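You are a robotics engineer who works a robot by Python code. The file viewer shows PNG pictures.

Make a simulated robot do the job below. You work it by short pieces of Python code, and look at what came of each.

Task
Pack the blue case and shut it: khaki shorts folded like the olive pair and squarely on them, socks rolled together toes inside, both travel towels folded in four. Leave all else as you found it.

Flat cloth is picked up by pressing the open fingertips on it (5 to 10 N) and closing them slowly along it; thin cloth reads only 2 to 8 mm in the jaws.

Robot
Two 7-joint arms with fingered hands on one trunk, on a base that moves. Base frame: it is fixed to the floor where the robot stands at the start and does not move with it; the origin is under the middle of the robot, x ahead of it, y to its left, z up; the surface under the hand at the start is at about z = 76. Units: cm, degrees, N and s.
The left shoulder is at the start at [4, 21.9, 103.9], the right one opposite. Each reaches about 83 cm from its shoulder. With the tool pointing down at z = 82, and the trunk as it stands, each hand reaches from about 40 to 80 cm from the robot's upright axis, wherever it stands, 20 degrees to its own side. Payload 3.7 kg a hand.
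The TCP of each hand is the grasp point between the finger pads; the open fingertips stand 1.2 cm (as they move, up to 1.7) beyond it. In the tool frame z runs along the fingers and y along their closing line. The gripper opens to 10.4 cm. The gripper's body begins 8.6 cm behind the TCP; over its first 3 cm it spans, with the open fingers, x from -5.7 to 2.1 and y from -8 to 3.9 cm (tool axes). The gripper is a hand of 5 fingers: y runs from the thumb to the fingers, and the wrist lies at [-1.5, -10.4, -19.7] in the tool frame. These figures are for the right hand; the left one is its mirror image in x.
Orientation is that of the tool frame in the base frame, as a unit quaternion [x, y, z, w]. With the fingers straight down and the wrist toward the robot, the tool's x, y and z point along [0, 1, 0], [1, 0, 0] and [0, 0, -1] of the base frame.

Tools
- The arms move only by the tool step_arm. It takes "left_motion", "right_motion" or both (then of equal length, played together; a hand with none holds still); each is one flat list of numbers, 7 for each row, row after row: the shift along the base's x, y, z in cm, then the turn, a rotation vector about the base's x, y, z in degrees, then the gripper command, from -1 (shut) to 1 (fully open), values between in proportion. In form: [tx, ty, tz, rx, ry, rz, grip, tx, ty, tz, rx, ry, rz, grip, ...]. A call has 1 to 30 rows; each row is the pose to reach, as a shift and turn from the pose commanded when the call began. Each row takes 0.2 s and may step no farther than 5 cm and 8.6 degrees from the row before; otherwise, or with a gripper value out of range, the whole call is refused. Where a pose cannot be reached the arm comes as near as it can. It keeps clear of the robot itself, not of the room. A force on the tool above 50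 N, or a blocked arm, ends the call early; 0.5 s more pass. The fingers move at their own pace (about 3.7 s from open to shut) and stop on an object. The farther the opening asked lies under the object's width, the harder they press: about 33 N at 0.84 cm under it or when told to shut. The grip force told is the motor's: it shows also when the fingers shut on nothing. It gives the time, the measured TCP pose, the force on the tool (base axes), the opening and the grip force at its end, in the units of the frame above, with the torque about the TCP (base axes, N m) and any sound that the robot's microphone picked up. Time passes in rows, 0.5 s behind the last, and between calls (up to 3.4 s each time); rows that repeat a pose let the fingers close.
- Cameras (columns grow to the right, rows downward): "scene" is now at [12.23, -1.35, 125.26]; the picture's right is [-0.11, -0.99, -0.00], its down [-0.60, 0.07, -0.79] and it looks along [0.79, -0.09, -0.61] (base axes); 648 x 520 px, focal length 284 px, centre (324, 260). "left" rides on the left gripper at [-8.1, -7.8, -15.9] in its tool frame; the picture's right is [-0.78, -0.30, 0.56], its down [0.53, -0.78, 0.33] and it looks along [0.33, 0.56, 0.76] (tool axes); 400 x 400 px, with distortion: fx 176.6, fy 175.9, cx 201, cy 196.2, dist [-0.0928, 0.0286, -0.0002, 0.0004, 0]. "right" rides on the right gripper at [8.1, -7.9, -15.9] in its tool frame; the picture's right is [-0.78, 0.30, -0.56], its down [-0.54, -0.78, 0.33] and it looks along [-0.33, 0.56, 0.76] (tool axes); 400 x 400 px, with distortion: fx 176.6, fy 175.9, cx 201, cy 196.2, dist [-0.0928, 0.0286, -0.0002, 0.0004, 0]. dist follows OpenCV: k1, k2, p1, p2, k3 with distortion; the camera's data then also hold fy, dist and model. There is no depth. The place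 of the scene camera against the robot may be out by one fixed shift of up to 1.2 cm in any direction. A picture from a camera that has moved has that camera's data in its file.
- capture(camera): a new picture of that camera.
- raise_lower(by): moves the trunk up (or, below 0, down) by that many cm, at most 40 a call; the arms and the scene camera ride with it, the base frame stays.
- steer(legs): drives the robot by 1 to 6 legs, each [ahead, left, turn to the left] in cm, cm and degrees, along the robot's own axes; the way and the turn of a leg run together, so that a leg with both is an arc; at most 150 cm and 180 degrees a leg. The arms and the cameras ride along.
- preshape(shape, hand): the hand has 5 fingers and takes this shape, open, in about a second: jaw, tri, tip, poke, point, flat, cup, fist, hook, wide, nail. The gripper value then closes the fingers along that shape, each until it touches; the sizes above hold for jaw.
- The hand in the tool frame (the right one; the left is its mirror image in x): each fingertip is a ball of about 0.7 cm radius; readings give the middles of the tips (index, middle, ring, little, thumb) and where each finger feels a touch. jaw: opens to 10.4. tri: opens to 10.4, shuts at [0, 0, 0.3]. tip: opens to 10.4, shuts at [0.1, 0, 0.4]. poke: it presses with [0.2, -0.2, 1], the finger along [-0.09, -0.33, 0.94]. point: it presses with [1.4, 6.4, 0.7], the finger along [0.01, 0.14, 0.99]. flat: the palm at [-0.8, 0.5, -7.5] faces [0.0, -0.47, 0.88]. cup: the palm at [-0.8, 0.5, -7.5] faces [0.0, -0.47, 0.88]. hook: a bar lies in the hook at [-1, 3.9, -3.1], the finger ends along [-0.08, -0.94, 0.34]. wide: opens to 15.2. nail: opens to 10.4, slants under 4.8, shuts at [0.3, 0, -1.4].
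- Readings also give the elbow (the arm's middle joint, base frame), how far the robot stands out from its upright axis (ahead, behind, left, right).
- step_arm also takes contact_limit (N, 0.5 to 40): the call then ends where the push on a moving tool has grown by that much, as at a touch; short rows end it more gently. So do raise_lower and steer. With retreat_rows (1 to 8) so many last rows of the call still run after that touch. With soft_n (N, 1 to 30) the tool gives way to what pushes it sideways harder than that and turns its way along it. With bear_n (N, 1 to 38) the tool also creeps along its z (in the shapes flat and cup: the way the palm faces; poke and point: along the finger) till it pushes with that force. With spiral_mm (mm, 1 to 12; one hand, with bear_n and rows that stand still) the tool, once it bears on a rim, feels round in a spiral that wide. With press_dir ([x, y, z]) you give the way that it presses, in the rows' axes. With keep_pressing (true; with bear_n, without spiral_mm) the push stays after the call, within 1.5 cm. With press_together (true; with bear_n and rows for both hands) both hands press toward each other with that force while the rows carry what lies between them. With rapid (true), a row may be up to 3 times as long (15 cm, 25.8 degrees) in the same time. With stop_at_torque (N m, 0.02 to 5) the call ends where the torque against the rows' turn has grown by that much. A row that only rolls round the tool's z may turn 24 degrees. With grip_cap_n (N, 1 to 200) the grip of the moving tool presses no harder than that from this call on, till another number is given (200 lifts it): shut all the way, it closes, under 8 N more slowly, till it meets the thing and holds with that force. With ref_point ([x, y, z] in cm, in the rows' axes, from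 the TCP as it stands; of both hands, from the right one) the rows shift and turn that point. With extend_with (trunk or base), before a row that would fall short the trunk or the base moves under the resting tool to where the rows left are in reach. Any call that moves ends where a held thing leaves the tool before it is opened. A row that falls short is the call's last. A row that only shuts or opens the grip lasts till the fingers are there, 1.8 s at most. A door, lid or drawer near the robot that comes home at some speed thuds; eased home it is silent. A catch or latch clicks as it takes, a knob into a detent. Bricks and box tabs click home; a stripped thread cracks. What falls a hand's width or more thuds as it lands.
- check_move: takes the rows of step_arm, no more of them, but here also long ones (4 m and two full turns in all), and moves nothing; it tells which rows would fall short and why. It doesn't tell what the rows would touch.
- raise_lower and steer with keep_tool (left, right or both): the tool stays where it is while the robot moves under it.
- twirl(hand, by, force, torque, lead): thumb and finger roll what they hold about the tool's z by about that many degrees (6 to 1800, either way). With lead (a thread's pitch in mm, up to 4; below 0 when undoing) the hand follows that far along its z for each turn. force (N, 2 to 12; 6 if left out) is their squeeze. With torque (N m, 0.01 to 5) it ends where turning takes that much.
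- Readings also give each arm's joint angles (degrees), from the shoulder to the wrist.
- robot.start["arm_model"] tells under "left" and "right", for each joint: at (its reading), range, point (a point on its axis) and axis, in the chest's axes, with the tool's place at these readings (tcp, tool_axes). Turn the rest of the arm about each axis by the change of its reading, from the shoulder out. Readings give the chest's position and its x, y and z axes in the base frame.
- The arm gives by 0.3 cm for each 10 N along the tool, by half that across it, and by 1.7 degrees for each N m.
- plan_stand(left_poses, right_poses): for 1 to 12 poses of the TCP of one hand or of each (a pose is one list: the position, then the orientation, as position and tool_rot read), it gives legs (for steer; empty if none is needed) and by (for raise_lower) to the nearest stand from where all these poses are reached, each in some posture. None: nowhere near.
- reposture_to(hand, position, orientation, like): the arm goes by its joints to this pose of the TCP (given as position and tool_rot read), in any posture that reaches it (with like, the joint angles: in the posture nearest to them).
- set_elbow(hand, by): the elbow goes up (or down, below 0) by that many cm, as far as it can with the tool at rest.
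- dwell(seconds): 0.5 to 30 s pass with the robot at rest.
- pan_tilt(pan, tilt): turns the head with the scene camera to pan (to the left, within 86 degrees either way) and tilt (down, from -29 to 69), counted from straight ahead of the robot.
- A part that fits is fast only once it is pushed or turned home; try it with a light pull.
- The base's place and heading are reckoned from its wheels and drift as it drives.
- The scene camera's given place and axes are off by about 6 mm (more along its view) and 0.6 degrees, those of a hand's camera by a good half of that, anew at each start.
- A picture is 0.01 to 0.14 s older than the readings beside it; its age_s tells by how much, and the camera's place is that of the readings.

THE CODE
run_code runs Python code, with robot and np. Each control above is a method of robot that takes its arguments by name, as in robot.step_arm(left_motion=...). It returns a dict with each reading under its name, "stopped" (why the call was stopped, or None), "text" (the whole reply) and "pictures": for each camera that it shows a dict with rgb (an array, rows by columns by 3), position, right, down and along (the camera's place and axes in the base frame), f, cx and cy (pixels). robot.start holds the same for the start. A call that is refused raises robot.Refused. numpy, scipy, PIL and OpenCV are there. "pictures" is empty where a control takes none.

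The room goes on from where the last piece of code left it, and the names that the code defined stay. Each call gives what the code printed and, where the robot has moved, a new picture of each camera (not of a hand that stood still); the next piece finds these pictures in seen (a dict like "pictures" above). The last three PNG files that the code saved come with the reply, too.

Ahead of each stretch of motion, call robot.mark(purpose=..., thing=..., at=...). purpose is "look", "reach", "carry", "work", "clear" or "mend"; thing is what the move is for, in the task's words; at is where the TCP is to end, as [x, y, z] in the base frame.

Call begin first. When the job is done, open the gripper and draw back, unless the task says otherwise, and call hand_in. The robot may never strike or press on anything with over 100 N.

Request:
begin()

```text
The code runs in /workdir/runs/start0.
t: 0.0
left_position: [58.37, 3.21, 98.01]
left_tool_rot: [0.706, 0.708, -0.001, 0.004]
left_force: [0.0, 0.0, 0.0]
left_torque: [0.0, 0.0, 0.0]
left_width: 10.37
left_gripper_force: 0.0
left_shape: jaw
left_fingertips: [[-0.62, 5.83, 0.29], [1.17, 5.93, 0.38], [2.72, 5.96, -0.05], [4.33, 5.66, -1.87], [-0.01, -5.91, 0.17]]
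left_joint angles: [89.5, 14.3, -62.2, 81.6, 51.1, -98.1, 55.6]
left_elbow: [35.21, 28.01, 104.6]
right_position: [44.15, -39.63, 93.58]
right_tool_rot: [0.708, 0.706, -0.005, 0.0]
right_force: [0.0, 0.0, 0.0]
right_torque: [0.0, 0.0, 0.0]
right_width: 10.37
right_gripper_force: 0.0
right_shape: jaw
right_fingertips: [[0.6, 5.8, 0.28], [-1.15, 5.94, 0.38], [-2.81, 5.94, -0.02], [-4.23, 5.69, -1.87], [-0.01, -5.89, 0.28]]
right_joint angles: [40.8, 74.4, -12.8, 114.5, 71.9, -89.1, 26.8]
right_elbow: [11.3, -52.29, 98.4]
trunk travel left (down, up): [-27.6, 19.5]
robot x, y, heading: [-0.22, -0.15, -0.1]
stands out: [66.0, 41.0, 35.0, 60.0]
chest position: [0.17, -0.2, 103.83]
chest axes: [[1.0, 0.0, -0.0016], [0.0, 1.0, 0.0017], [0.0016, -0.0017, 1.0]]
head pan, tilt: [-6.5, 37.3]
at 0 s; pictures: scene, right, left
```

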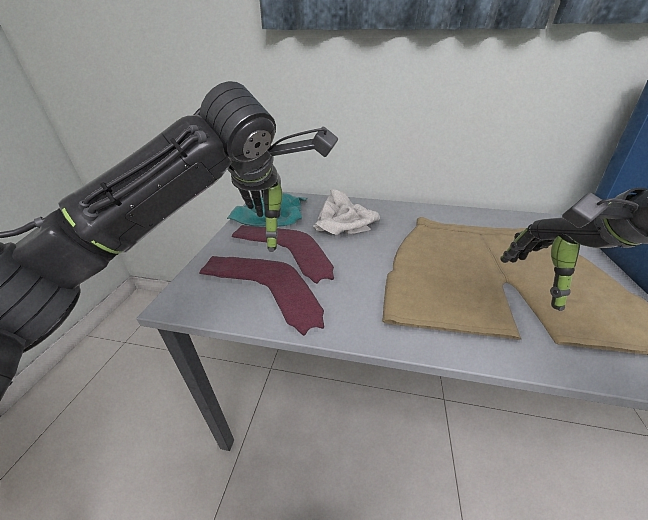

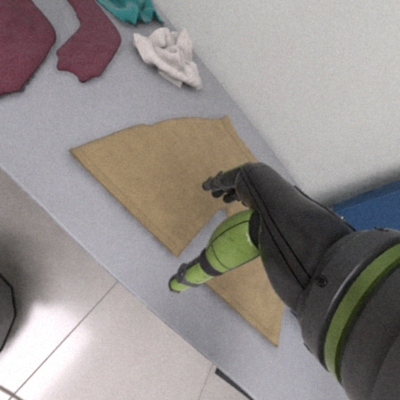

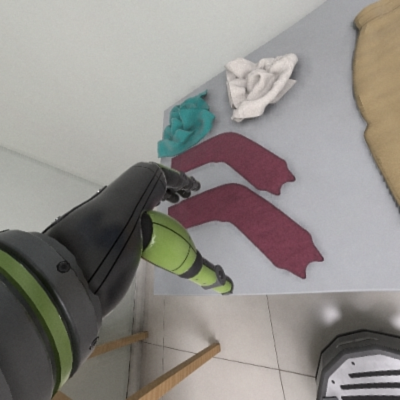

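```python
import numpy as np, cv2, json
from PIL import Image
print(robot.start.keys())
print({k:(v if k!='rgb' else v.shape) for k,v in robot.start['pictures']['scene'].items()})
print({k:(v if k!='rgb' else v.shape) for k,v in robot.start['pictures']['left'].items()})
print(robot.start['arm_model'])
def save(p,name,scale=2,crop=None):
    im=p['rgb'] if isinstance(p,dict) else p
    if crop is not None:
        x0,y0,x1,y1=crop; im=im[y0:y1,x0:x1]
    im=cv2.resize(im,None,fx=scale,fy=scale,interpolation=cv2.INTER_CUBIC)
    Image.fromarray(im).save(name)
S0=robot.start['pictures']['scene']
robot.mark(purpose="look",thing="blue case",at=[44.15,-39.63,93.58])
r=robot.pan_tilt(pan=-45,tilt=35)
print(r['text'])
S1=robot.capture(camera='scene')['pictures']['scene']
save(S0,'s0.png');save(S1,'s1.png')
```

```text
dict_keys(['stopped', 'text', 't', 'left_position', 'left_tool_rot', 'left_force', 'left_torque', 'left_width', 'left_gripper_force', 'left_shape', 'left_fingertips', 'left_joint angles', 'left_elbow', 'right_position', 'right_tool_rot', 'right_force', 'right_torque', 'right_width', 'right_gripper_force', 'right_shape', 'right_fingertips', 'right_joint angles', 'right_elbow', 'trunk travel left (down, up)', 'robot x, y, heading', 'stands out', 'chest position', 'chest axes', 'head pan, tilt', 'pictures', 'arm_model'])
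{'position': array([ 12.23,  -1.35, 125.26]), 'right': array([-0.1123, -0.9937, -0.0015]), 'down': array([-0.6035,  0.0694, -0.7943]), 'along': array([ 0.7894, -0.0883, -0.6075]), 'f': 284.1, 'cx': 324.0, 'cy': 260.0, 'age_s': 0.023, 'rgb': (520, 648, 3)}
{'position': array([ 50.41,  -4.86, 113.91]), 'right': array([-0.288 , -0.7815, -0.5535]), 'down': array([-0.7778,  0.5281, -0.341 ]), 'along': array([ 0.5587,  0.3323, -0.7598]), 'f': 176.6, 'cx': 201.0, 'cy': 196.2, 'fy': 175.9, 'dist': array([-0.0928,  0.0286, -0.0002,  0.0004,  0.    ]), 'model': 'radial', 'age_s': 0.03, 'rgb': (400, 400, 3)}
{'left': {'at': [89.5, 14.3, -62.23, 81.58, 51.15, -98.1, 55.61], 'range': [[-66.0, 170.0], [-23.0, 147.0], [-147.0, 147.0], [2.0, 144.0], [-164.0, 164.0], [-115.0, 115.0], [-172.0, 172.0]], 'point': [[3.83, 15.24, 0.04], [3.83, 22.09, 0.03], [13.05, 24.44, -0.04], [35.01, 28.21, 0.73], [40.25, 21.35, 4.88], [47.44, 5.2, 14.04], [50.79, 5.17, 9.67]], 'axis': [[0.0, -1.0, 0.0017], [0.0071, 0.0017, 1.0], [-0.969, -0.247, 0.0073], [0.1088, -0.4531, -0.8848], [-0.3613, 0.8112, -0.4598], [-0.653, -0.5721, -0.4963], [-0.6081, 0.0055, 0.7938]], 'slides': [False, False, False, False, False, False, False], 'tcp': [58.05, 3.55, -5.59], 'tool_axes': [[-0.0037, 0.9999, -0.0097], [1.0, 0.0038, 0.0079], [0.008, -0.0097, -0.9999]]}, 'right': {'at': [40.83, 74.37, -12.82, 114.45, 71.87, -89.1, 26.79], 'range': [[-66.0, 170.0], [-23.0, 147.0], [-147.0, 147.0], [2.0, 144.0], [-164.0, 164.0], [-115.0, 115.0], [-172.0, 172.0]], 'point': [[3.83, -14.88, 0.09], [3.83, -21.73, 0.1], [5.51, -30.9, -1.82], [11.18, -52.17, -5.35], [19.03, -49.62, -0.47], [33.46, -40.58, 9.84], [36.76, -40.64, 5.44]], 'axis': [[0.0, -1.0, 0.0017], [-0.7557, -0.0011, -0.655], [0.1765, -0.9634, -0.202], [-0.4474, -0.2613,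 0.8553], [0.7251, 0.4539, 0.5179], [0.3583, -0.8909, 0.2791], [0.5994, -0.0097, -0.8004]], 'slides': [False, False, False, False, False, False, False], 'tcp': [43.85, -39.31, -9.93], 'tool_axes': [[0.0027, 0.9999, -0.01], [1.0, -0.0027, -0.003], [-0.003, -0.01, -0.9999]]}}
t: 1.4
left_position: [58.38, 3.22, 98.0]
left_tool_rot: [0.706, 0.708, -0.001, 0.003]
left_force: [-0.2, 0.0, 0.0]
left_torque: [0.0, -0.02, 0.01]
left_width: 10.37
left_gripper_force: 0.0
left_shape: jaw
left_fingertips: [[-0.62, 5.83, 0.29], [1.17, 5.93, 0.38], [2.72, 5.96, -0.05], [4.33, 5.66, -1.87], [-0.01, -5.91, 0.17]]
left_joint angles: [89.5, 14.3, -62.2, 81.5, 51.2, -98.1, 55.5]
left_elbow: [35.21, 28.01, 104.6]
right_position: [44.16, -39.62, 93.54]
right_tool_rot: [0.708, 0.706, -0.004, -0.001]
right_force: [0.0, 0.0, -0.1]
right_torque: [0.01, -0.01, 0.0]
right_width: 10.37
right_gripper_force: 0.1
right_shape: jaw
right_fingertips: [[0.6, 5.8, 0.28], [-1.15, 5.94, 0.38], [-2.81, 5.94, -0.02], [-4.23, 5.69, -1.87], [-0.01, -5.89, 0.28]]
right_joint angles: [40.8, 74.3, -12.9, 114.4, 71.9, -89.1, 26.8]
right_elbow: [11.4, -52.31, 98.41]
trunk travel left (down, up): [-27.6, 19.5]
robot x, y, heading: [-0.22, -0.15, -0.1]
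stands out: [66.0, 41.0, 35.0, 60.0]
chest position: [0.17, -0.2, 103.83]
chest axes: [[1.0, 0.0, -0.0016], [0.0, 1.0, 0.0018], [0.0016, -0.0018, 1.0]]
head pan, tilt: [-44.9, 35.0]
at 1 s; pictures: scene, s0.png, s1.png
```

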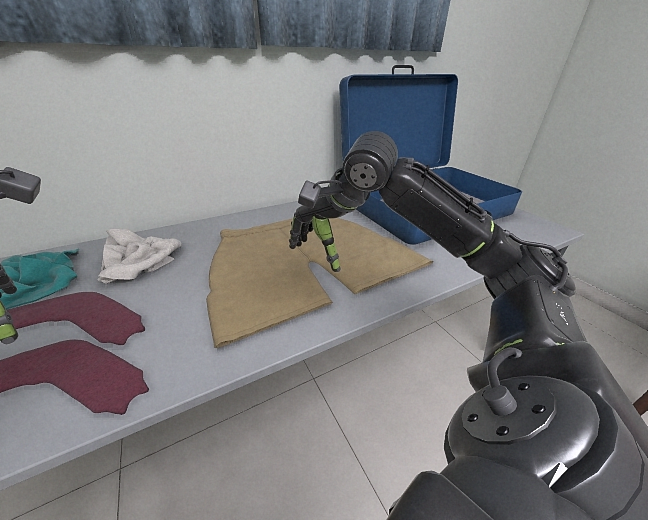

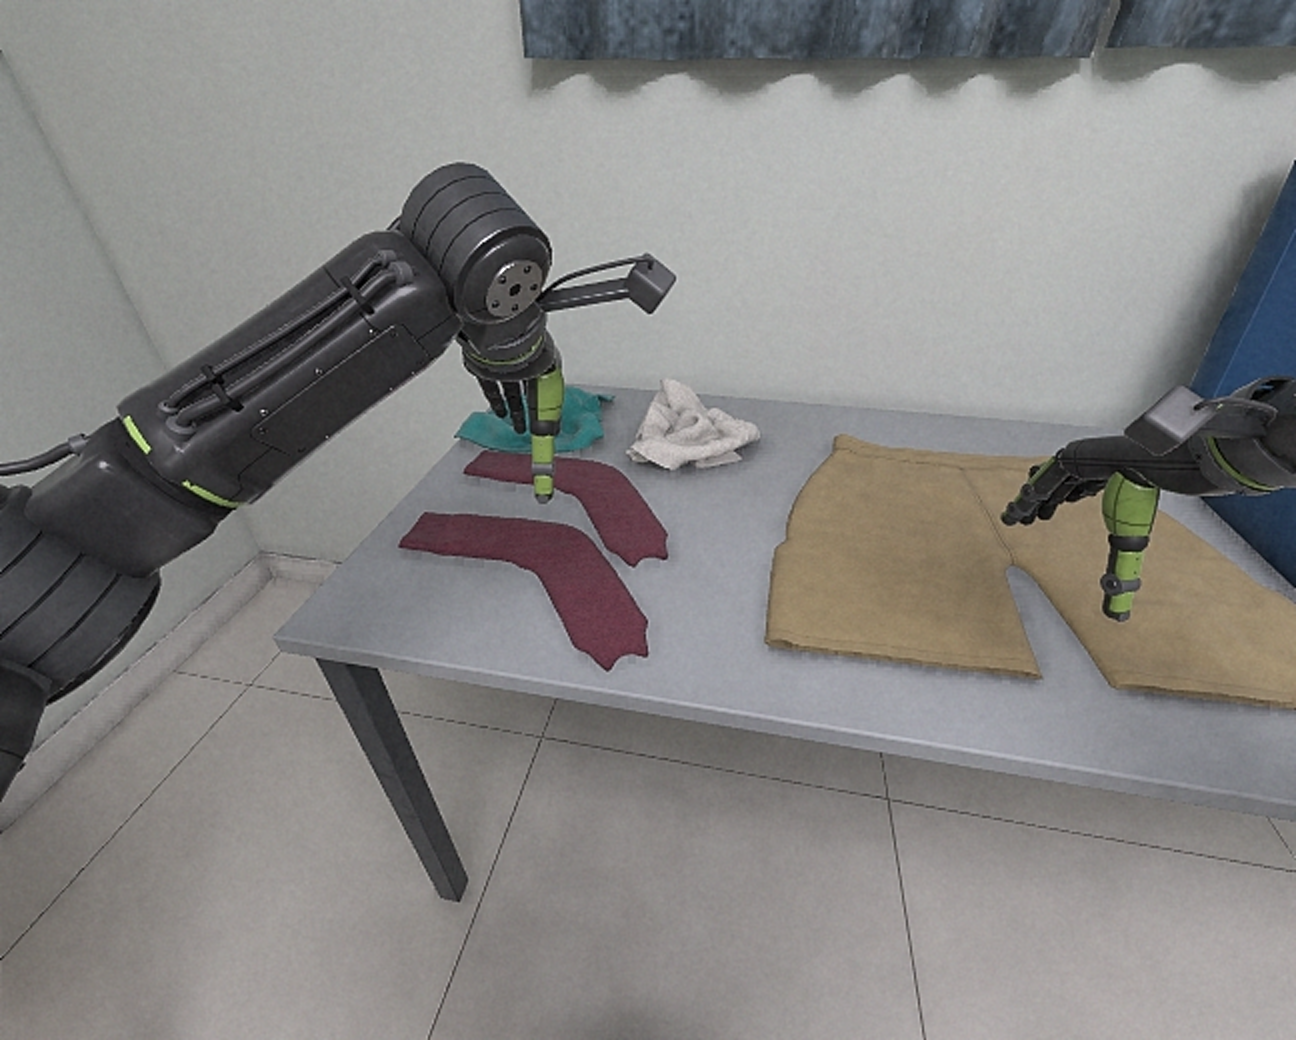

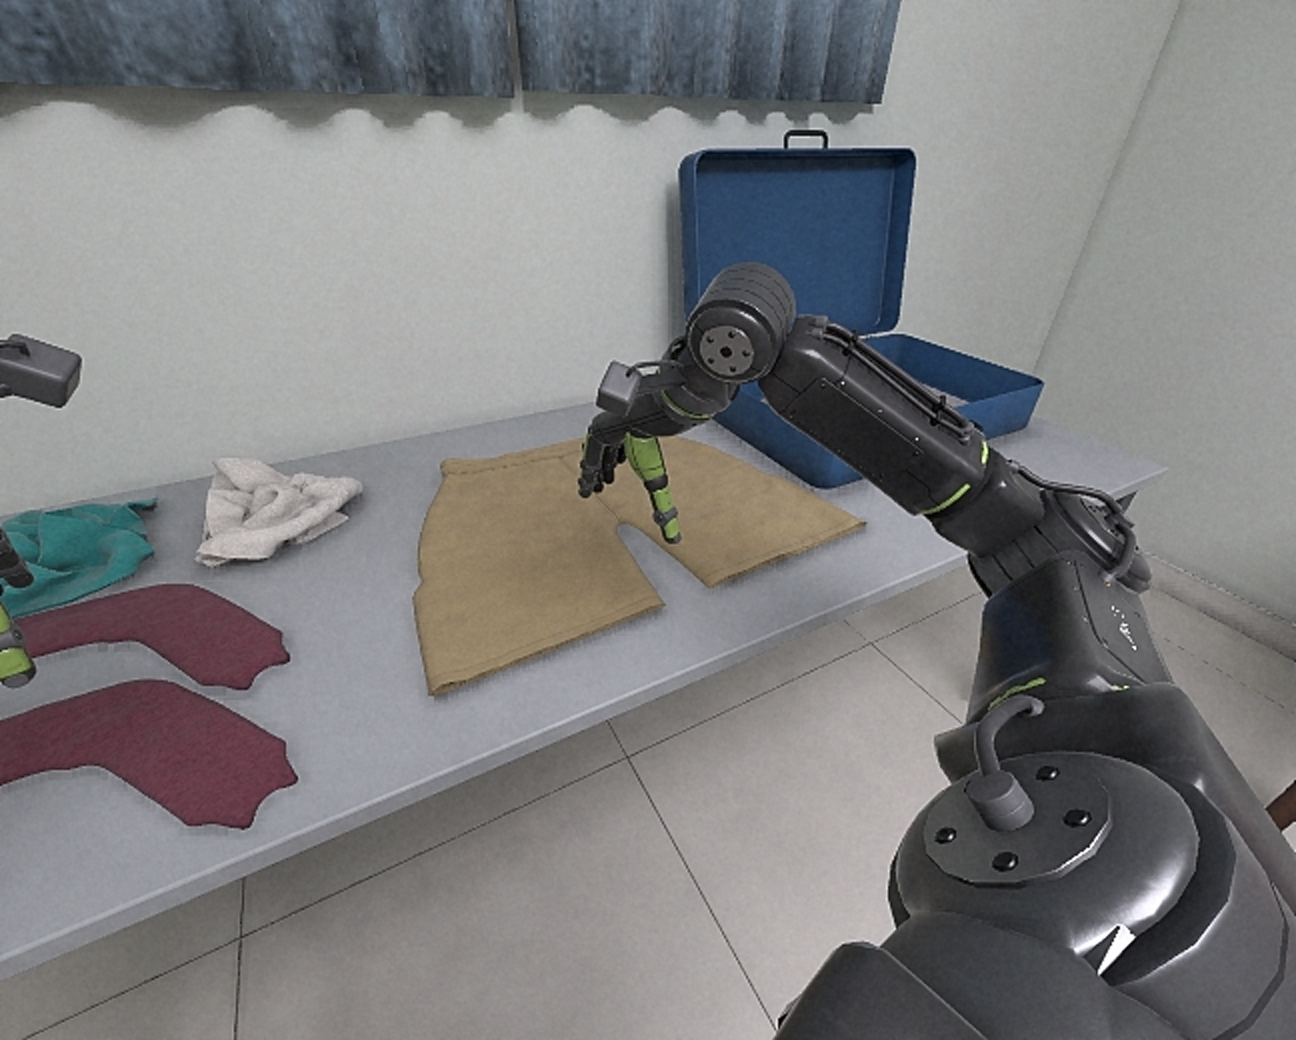

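```python
from scipy.spatial.transform import Rotation as Rot
def proj(p,P):
    P=np.asarray(P,float); d=P-p['position']
    x=d@p['right'];y=d@p['down'];z=d@p['along']
    z=np.where(z<1e-3,1e-3,z)
    x=x/z;y=y/z
    if 'dist' in p:
        k1,k2,p1,p2,k3=p['dist'];r2=x*x+y*y
        bad=r2>3.0
        f=1+k1*r2+k2*r2*r2+k3*r2**3
        x,y=x*f+2*p1*x*y+p2*(r2+2*x*x),y*f+p1*(r2+2*y*y)+2*p2*x*y
        x=np.where(bad,1e3,x)
    return np.stack([p['cx']+p['f']*x,p['cy']+p.get('fy',p['f'])*y],-1)
def ray(p,u,v):
    x=(u-p['cx'])/p['f'];y=(v-p['cy'])/p.get('fy',p['f'])
    if 'dist' in p:
        q=cv2.undistortPointsIter(np.array([[[x,y]]],float),np.eye(3),np.array(p['dist'],float),None,None,(cv2.TERM_CRITERIA_COUNT|cv2.TERM_CRITERIA_EPS,100,1e-9))[0,0];x,y=q
    d=p['right']*x+p['down']*y+p['along'];return d/np.linalg.norm(d)
def bp(p,u,v,z=76):
    d=ray(p,u,v);t=(z-p['position'][2])/d[2];return p['position']+t*d
def tri(*obs):
    A=np.zeros((3,3));b=np.zeros(3)
    for p,u,v in obs:
        d=ray(p,u,v);M=np.eye(3)-np.outer(d,d);A+=M;b+=M@p['position']
    X=np.linalg.solve(A,b)
    return X,[np.round(proj(p,X)-[u,v],1).tolist() for p,u,v in obs]
def top(p,name,x0,x1,y0,y1,z=76,s=10,grid=5,marks=None):
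    # image up = +x, left=+y
    xs=x1-(np.arange(int((x1-x0)*s))+.5)/s; ys=y1-(np.arange(int((y1-y0)*s))+.5)/s
    X,Y=np.meshgrid(xs,ys,indexing='ij')
    uv=proj(p,np.stack([X,Y,np.full_like(X,z)],-1)).astype(np.float32)
    im=cv2.remap(p['rgb'],uv[...,0]-.0,uv[...,1]-.0,cv2.INTER_CUBIC)
    im=np.ascontiguousarray(im)
    if grid:
        ov=im.copy()
        for x in np.arange(np.ceil(x0/grid)*grid,x1,grid):
            r=int((x1-x)*s);cv2.line(ov,(0,r),(im.shape[1],r),(255,255,0),1)
        for y in np.arange(np.ceil(y0/grid)*grid,y1,grid):
            c=int((y1-y)*s);cv2.line(ov,(c,0),(c,im.shape[0]),(255,255,0),1)
        im=cv2.addWeighted(ov,.25,im,.75,0)
        for x in np.arange(np.ceil(x0/grid)*grid,x1,grid):
            r=int((x1-x)*s);cv2.putText(im,'%g'%x,(2,r+4),cv2.FONT_HERSHEY_SIMPLEX,.42,(255,0,0),1,cv2.LINE_AA)
        for y in np.arange(np.ceil(y0/grid)*grid,y1,grid):
            c=int((y1-y)*s);cv2.putText(im,'%g'%y,(c-12,12),cv2.FONT_HERSHEY_SIMPLEX,.42,(255,0,0),1,cv2.LINE_AA)
    if marks is not None:
        for m in marks: cv2.circle(im,(int((y1-m[1])*s),int((x1-m[0])*s)),4,(255,0,255),1,cv2.LINE_AA)
    if name: Image.fromarray(im).save(name)
    return im
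top(S0,'t0.png',30,120,-90,50,s=9)
top(S1,'t1.png',30,120,-170,10,s=8)
top(robot.start['pictures']['left'],'t2.png',30,120,-40,50,s=10)
```

```text
at 1 s; pictures: t0.png, t1.png, t2.png
```

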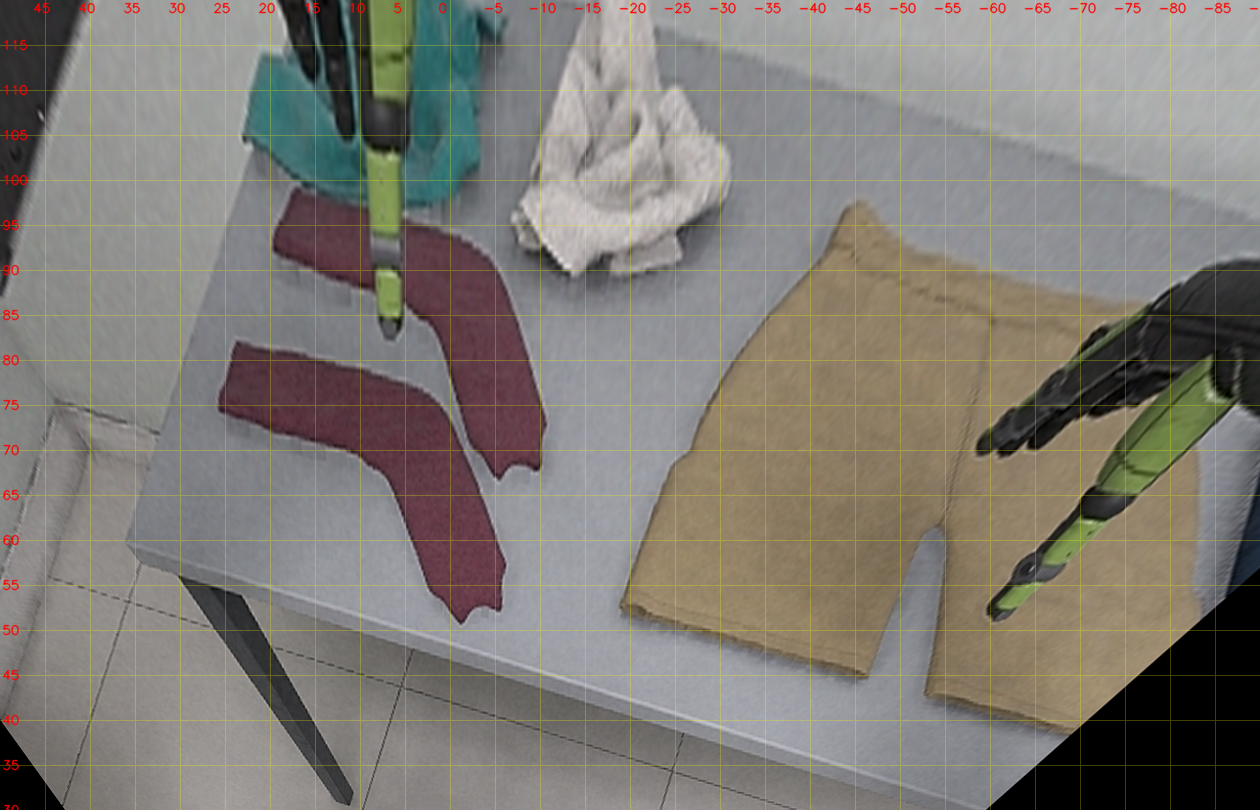

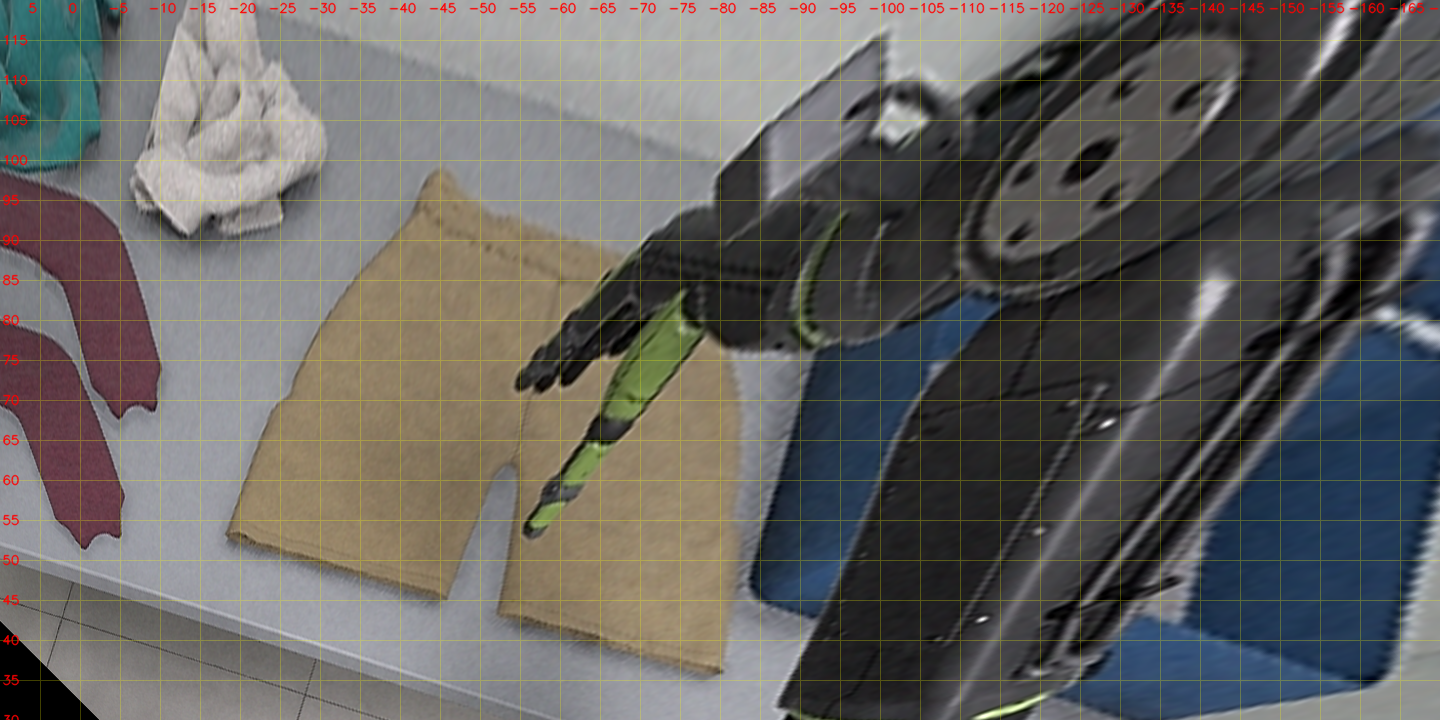

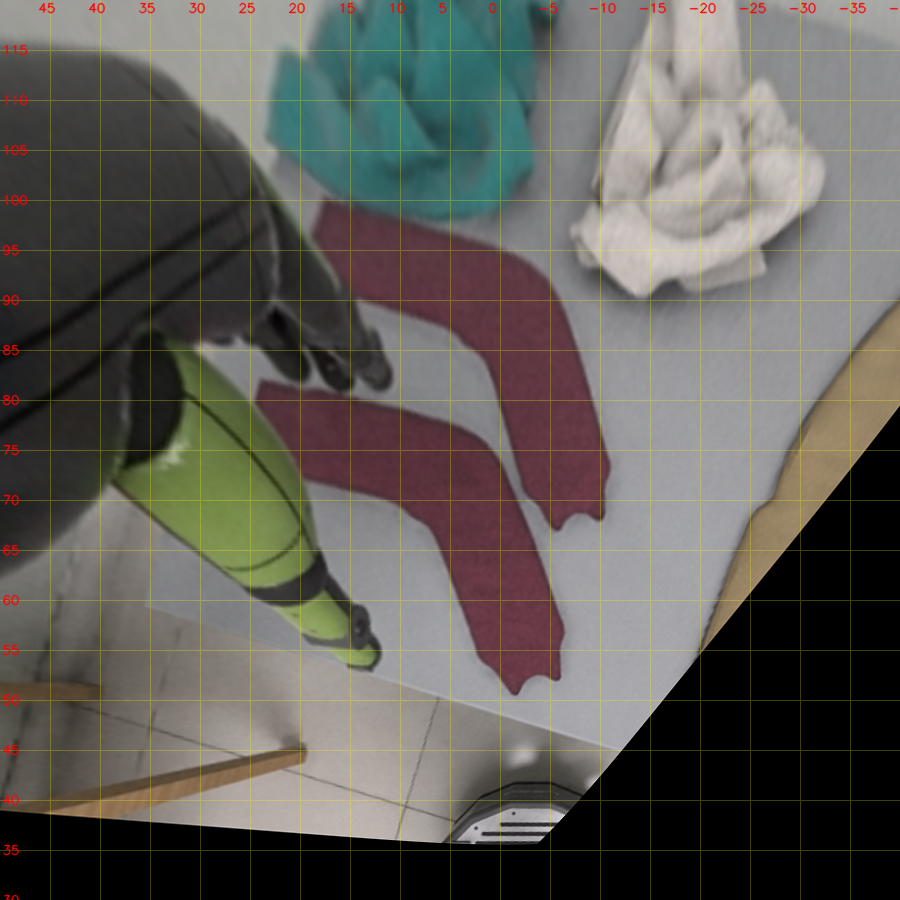

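```python
robot.mark(purpose="look",thing="floor on the way to the blue case",at=[44.15,-39.63,93.58])
r=robot.pan_tilt(pan=-86,tilt=35)
S2=robot.capture(camera='scene')['pictures']['scene']
save(S2,'s2.png')
top(S2,'t2.png',-150,100,-250,30,z=0,s=4,grid=20)
L0=robot.start['pictures']['left'];R0=robot.start['pictures']['right']
save(R0,'r0.png',3)
for z in (10,20,30): print(z,bp(L0,375,333,z))
```

```text
10 [24.94495149 -8.33452128 10.        ]
20 [27.39563463 -8.00014333 20.        ]
30 [29.84631777 -7.66576538 30.        ]
at 3 s; pictures: scene, s2.png, t2.png, r0.png
```

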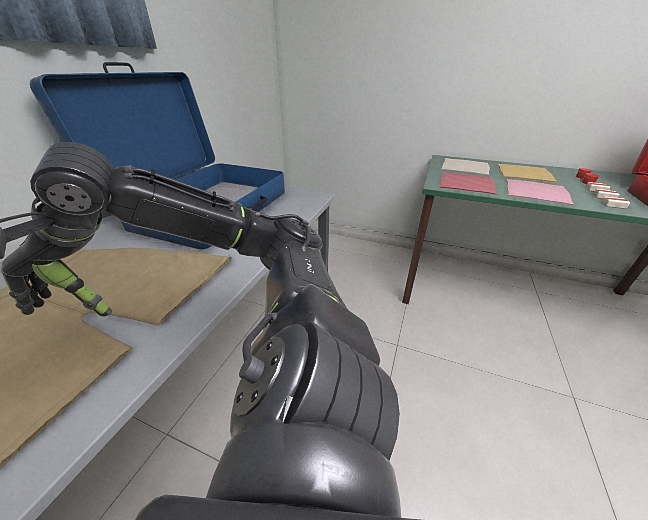

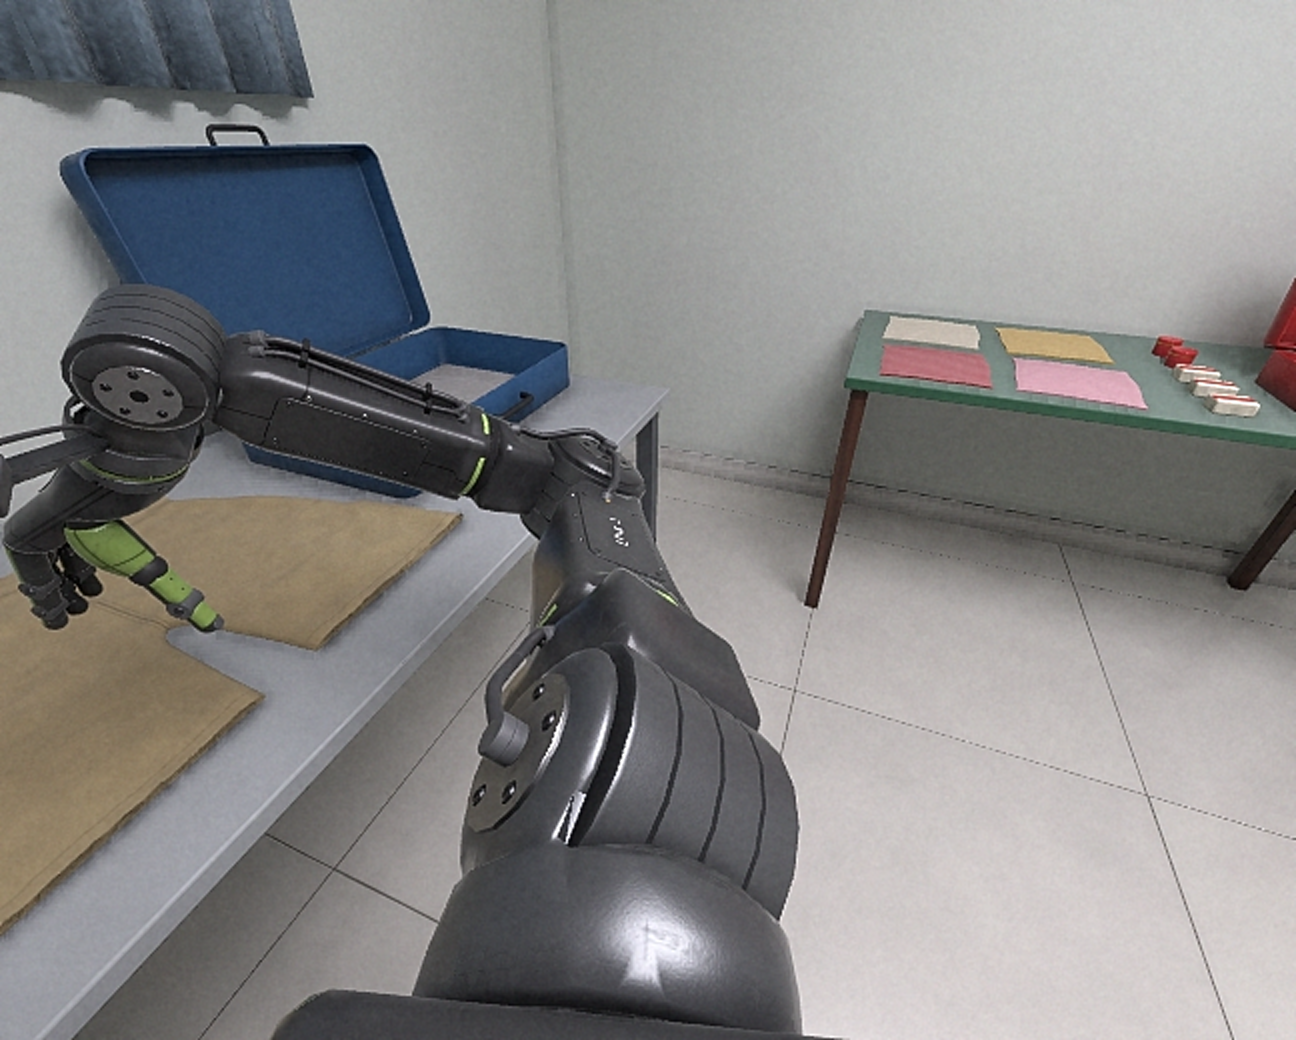

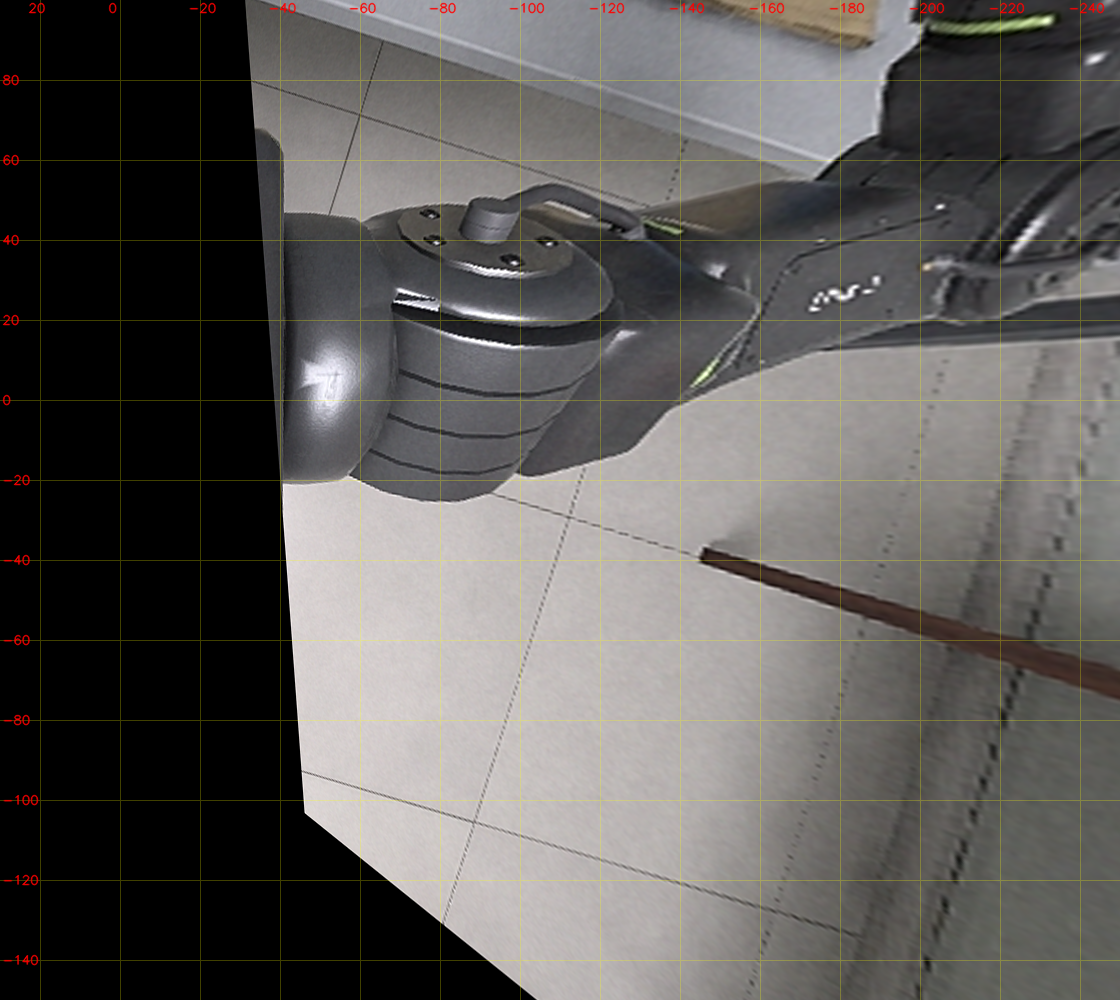

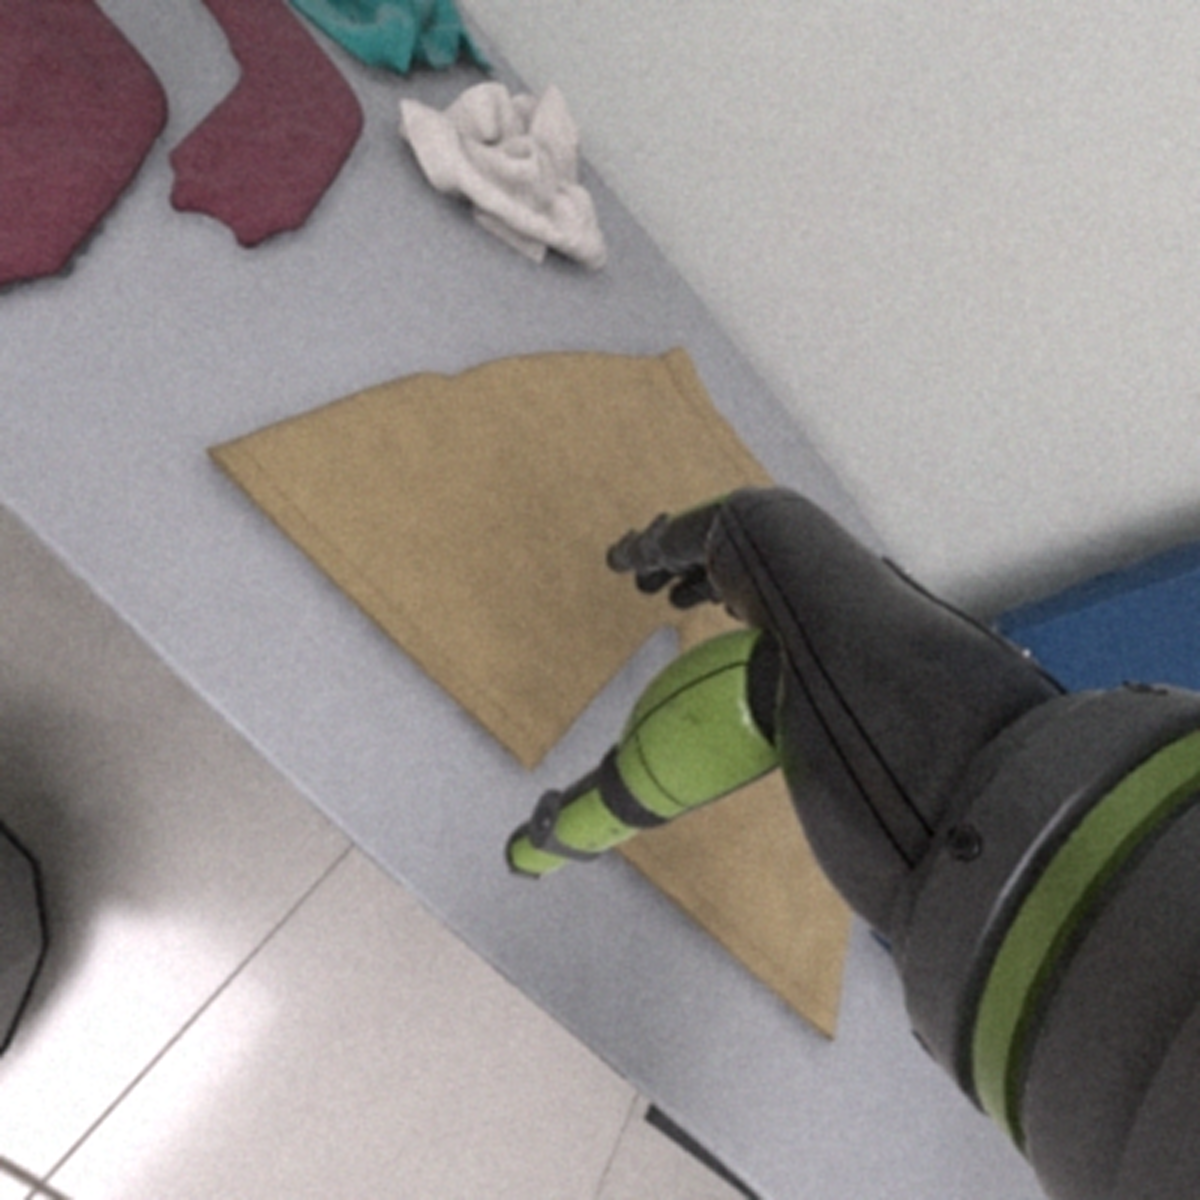

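```python
A=bp(S0,138,319);B=bp(S2,334,194.5);C=bp(S1,583.5,234.5)
print(A,B,C, np.degrees(np.arctan2(A[0]-C[0],A[1]-C[1])), np.degrees(np.arctan2(A[0]-B[0],A[1]-B[1])))
TH=-16.6
def RT():
    return Rot.from_euler('z',TH,degrees=True).as_matrix()
def toT(P): return np.asarray(P,float)@RT()
def toB(P): return np.asarray(P,float)@RT().T
def camT(p):
    q=dict(p)
    for k in ('position','right','down','along'): q[k]=toT(p[k])
    return q
top(camT(S0),'t0.png',40,125,-70,60,s=10)
top(camT(S1),'t1.png',40,125,-150,10,s=8)
top(camT(S2),'t2.png',40,125,-150,10,s=8)
```

```text
[59.3266302  35.47255148 76.        ] [   7.23199626 -132.69560053   76.        ] [   6.58209743 -132.19340701   76.        ] 17.46258728423844 17.211781297516296
at 3 s; pictures: t0.png, t1.png, t2.png
```

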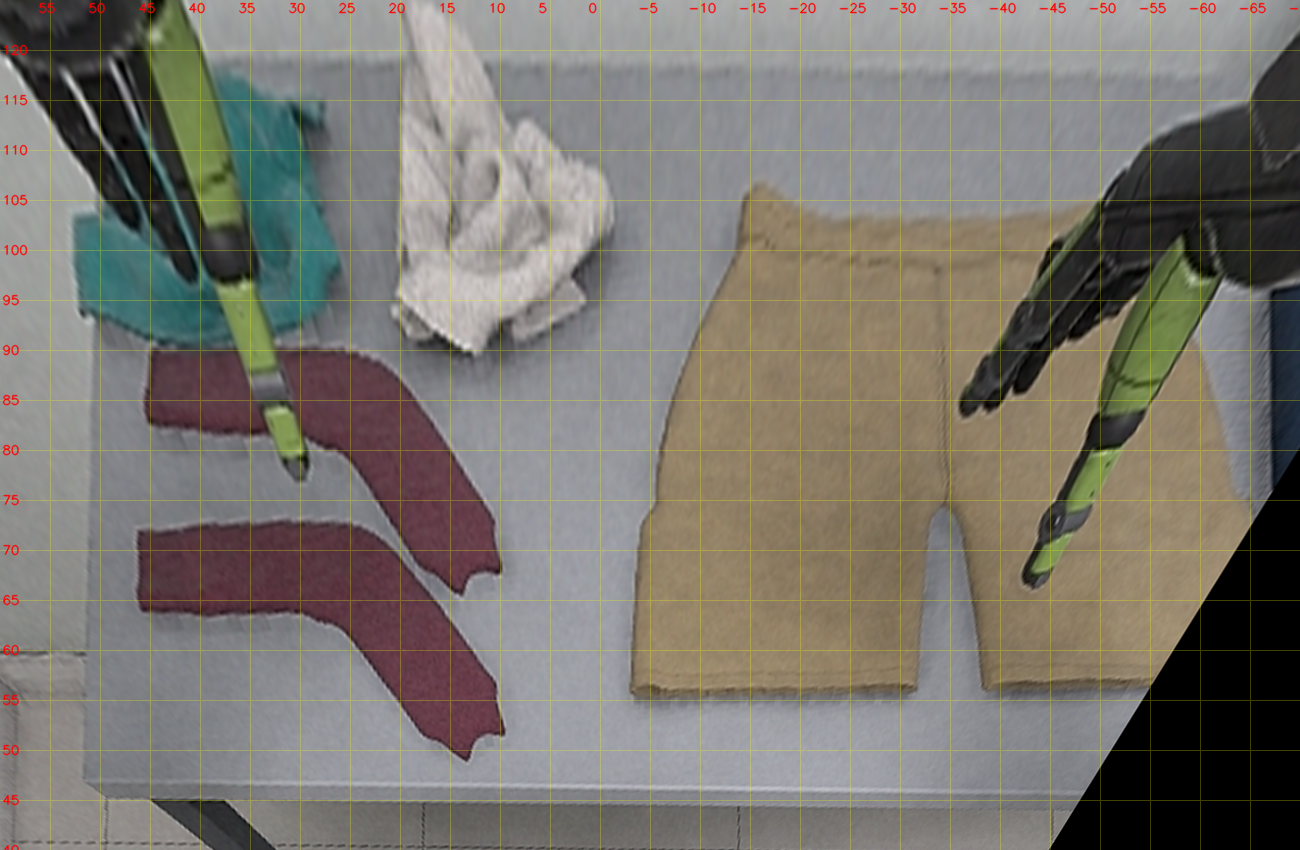

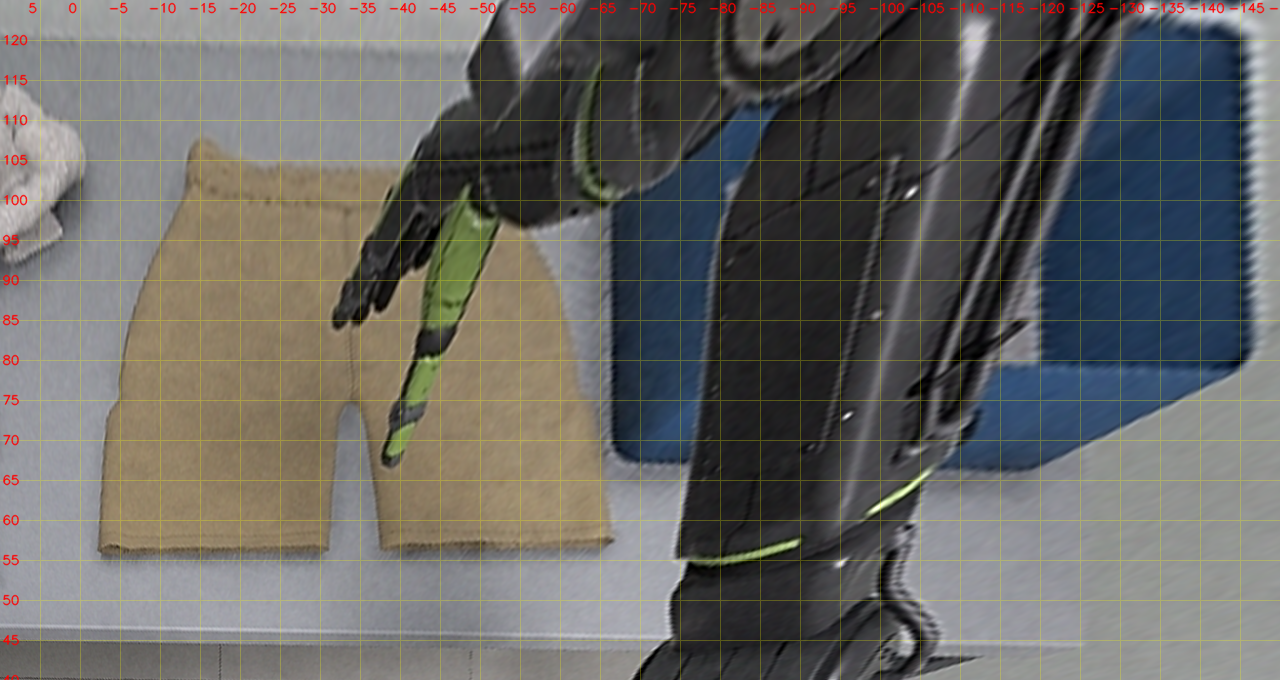

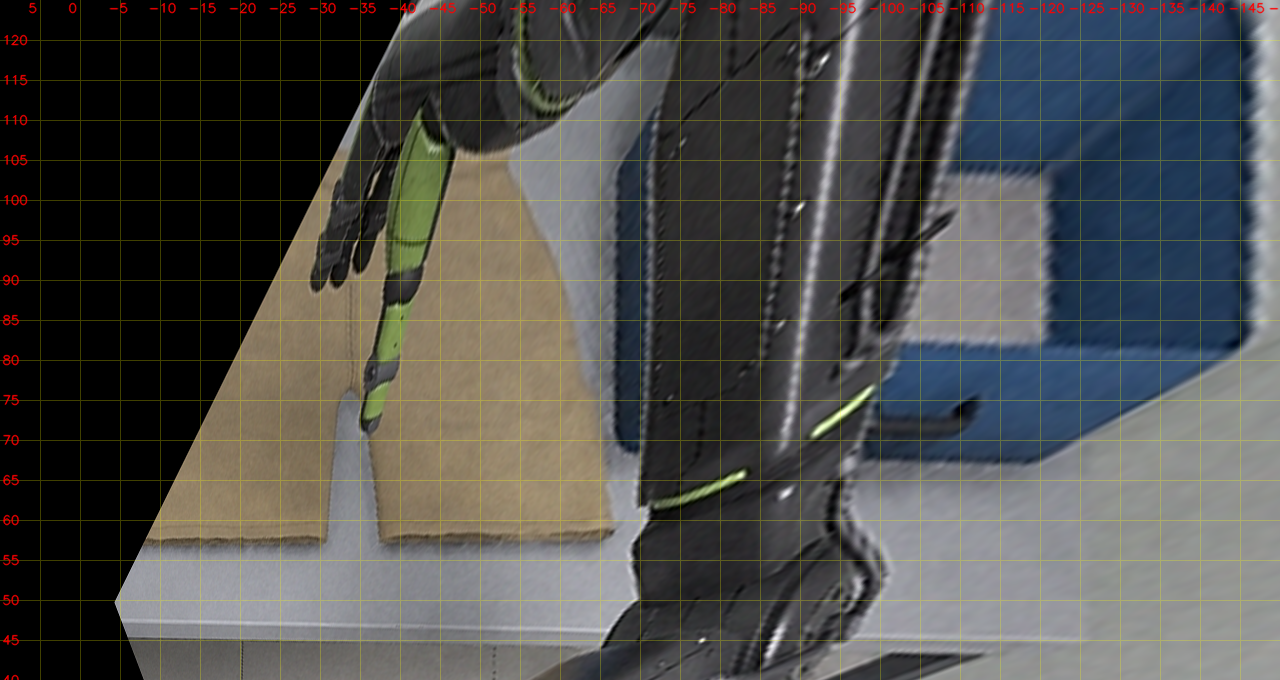

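```python
TH=-17.2
ST={}
def upd(r):
    global last
    last=r
    for k,v in r.items():
        if k not in('pictures','text'): ST[k]=v
    return r
upd(r)
def brief(r=None):
    r=ST if r is None else r
    s='t=%s stop=%s base(T)=%s hd=%.1f chest z=%.1f\n'%(r['t'],r.get('stopped'),np.round(toT(list(r['robot x, y, heading'][:2])+[0])[:2],1),r['robot x, y, heading'][2]-TH,r['chest position'][2])
    for h in('left','right'):
        s+=' %s T=%s w=%s gf=%s F=%s q=%s\n'%(h,np.round(toT(r[h+'_position']),2),r[h+'_width'],r[h+'_gripper_force'],np.round(toT(r[h+'_force']),1),r[h+'_joint angles'])
    print(s,end='')
def leg_to(a,b,hd=0):
    x,y,h=ST['robot x, y, heading']
    tgt=toB([a,b,0]);d=tgt[:2]-[x,y];phi=(TH+hd)-h
    Rm=Rot.from_euler('z',-(h+phi/2),degrees=True).as_matrix()[:2,:2]
    k=1 if abs(phi)<1e-3 else np.sin(np.radians(phi/2))/np.radians(phi/2)
    v=Rm@d/k
    return [float(v[0]),float(v[1]),float(phi)]
print(leg_to(14,-54))
robot.mark(purpose="reach",thing="khaki shorts",at=toB([58,-93,111]).tolist())
upd(robot.raise_lower(by=17))
upd(robot.steer(legs=[leg_to(14,-54)]))
brief()
upd(robot.pan_tilt(pan=-18,tilt=48))
print(last['text'])
S3=robot.capture(camera='scene')['pictures']['scene']
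save(S3,'s3.png')
top(camT(S3),'t1.png',40,125,-130,10,s=9)
```

```text
[6.033404797642198, -55.505677142769116, -17.099999999999998]
t=9.3 stop=None base(T)=[ 13.6 -52. ] hd=-0.4 chest z=120.9
 left T=[ 72.1  -48.79 115.06] w=10.37 gf=0.1 F=[ 0.1  0.1 -0.1] q=[89.5, 14.5, -62.1, 81.9, 51.2, -98.3, 55.7]
 right T=[ 57.66 -91.58 110.7 ] w=10.37 gf=0.0 F=[-0.   0.1  0. ] q=[40.8, 74.4, -12.6, 114.7, 72.0, -89.2, 26.9]
t: 11.1
left_position: [54.42, -68.17, 115.02]
left_tool_rot: [0.805, 0.593, -0.001, 0.003]
left_force: [0.0, -0.1, -0.2]
left_torque: [0.01, -0.02, 0.01]
left_width: 10.37
left_gripper_force: 0.0
left_shape: jaw
left_fingertips: [[-0.62, 5.83, 0.29], [1.17, 5.93, 0.38], [2.72, 5.96, -0.05], [4.33, 5.66, -1.87], [-0.01, -5.91, 0.17]]
left_joint angles: [89.5, 14.4, -62.2, 81.8, 51.2, -98.2, 55.6]
left_elbow: [39.69, -37.5, 121.61]
right_position: [27.98, -104.79, 110.66]
right_tool_rot: [0.807, 0.591, -0.004, -0.001]
right_force: [0.0, 0.1, 0.0]
right_torque: [-0.02, -0.01, -0.01]
right_width: 10.37
right_gripper_force: 0.0
right_shape: jaw
right_fingertips: [[0.6, 5.8, 0.28], [-1.15, 5.94, 0.38], [-2.81, 5.94, -0.02], [-4.23, 5.69, -1.87], [-0.01, -5.89, 0.28]]
right_joint angles: [40.7, 74.4, -12.6, 114.6, 72.0, -89.2, 26.9]
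right_elbow: [-7.21, -106.99, 115.41]
trunk travel left (down, up): [-44.6, 2.5]
robot x, y, heading: [-2.36, -53.77, -17.6]
stands out: [66.0, 31.0, 35.0, 60.0]
chest position: [-2.04, -54.02, 120.89]
chest axes: [[0.9539, -0.3001, -0.0024], [0.3001, 0.9539, 0.0018], [0.0018, -0.0024, 1.0]]
head pan, tilt: [-18.0, 47.9]
at 11 s; pictures: scene, right, left, s3.png, t1.png
```

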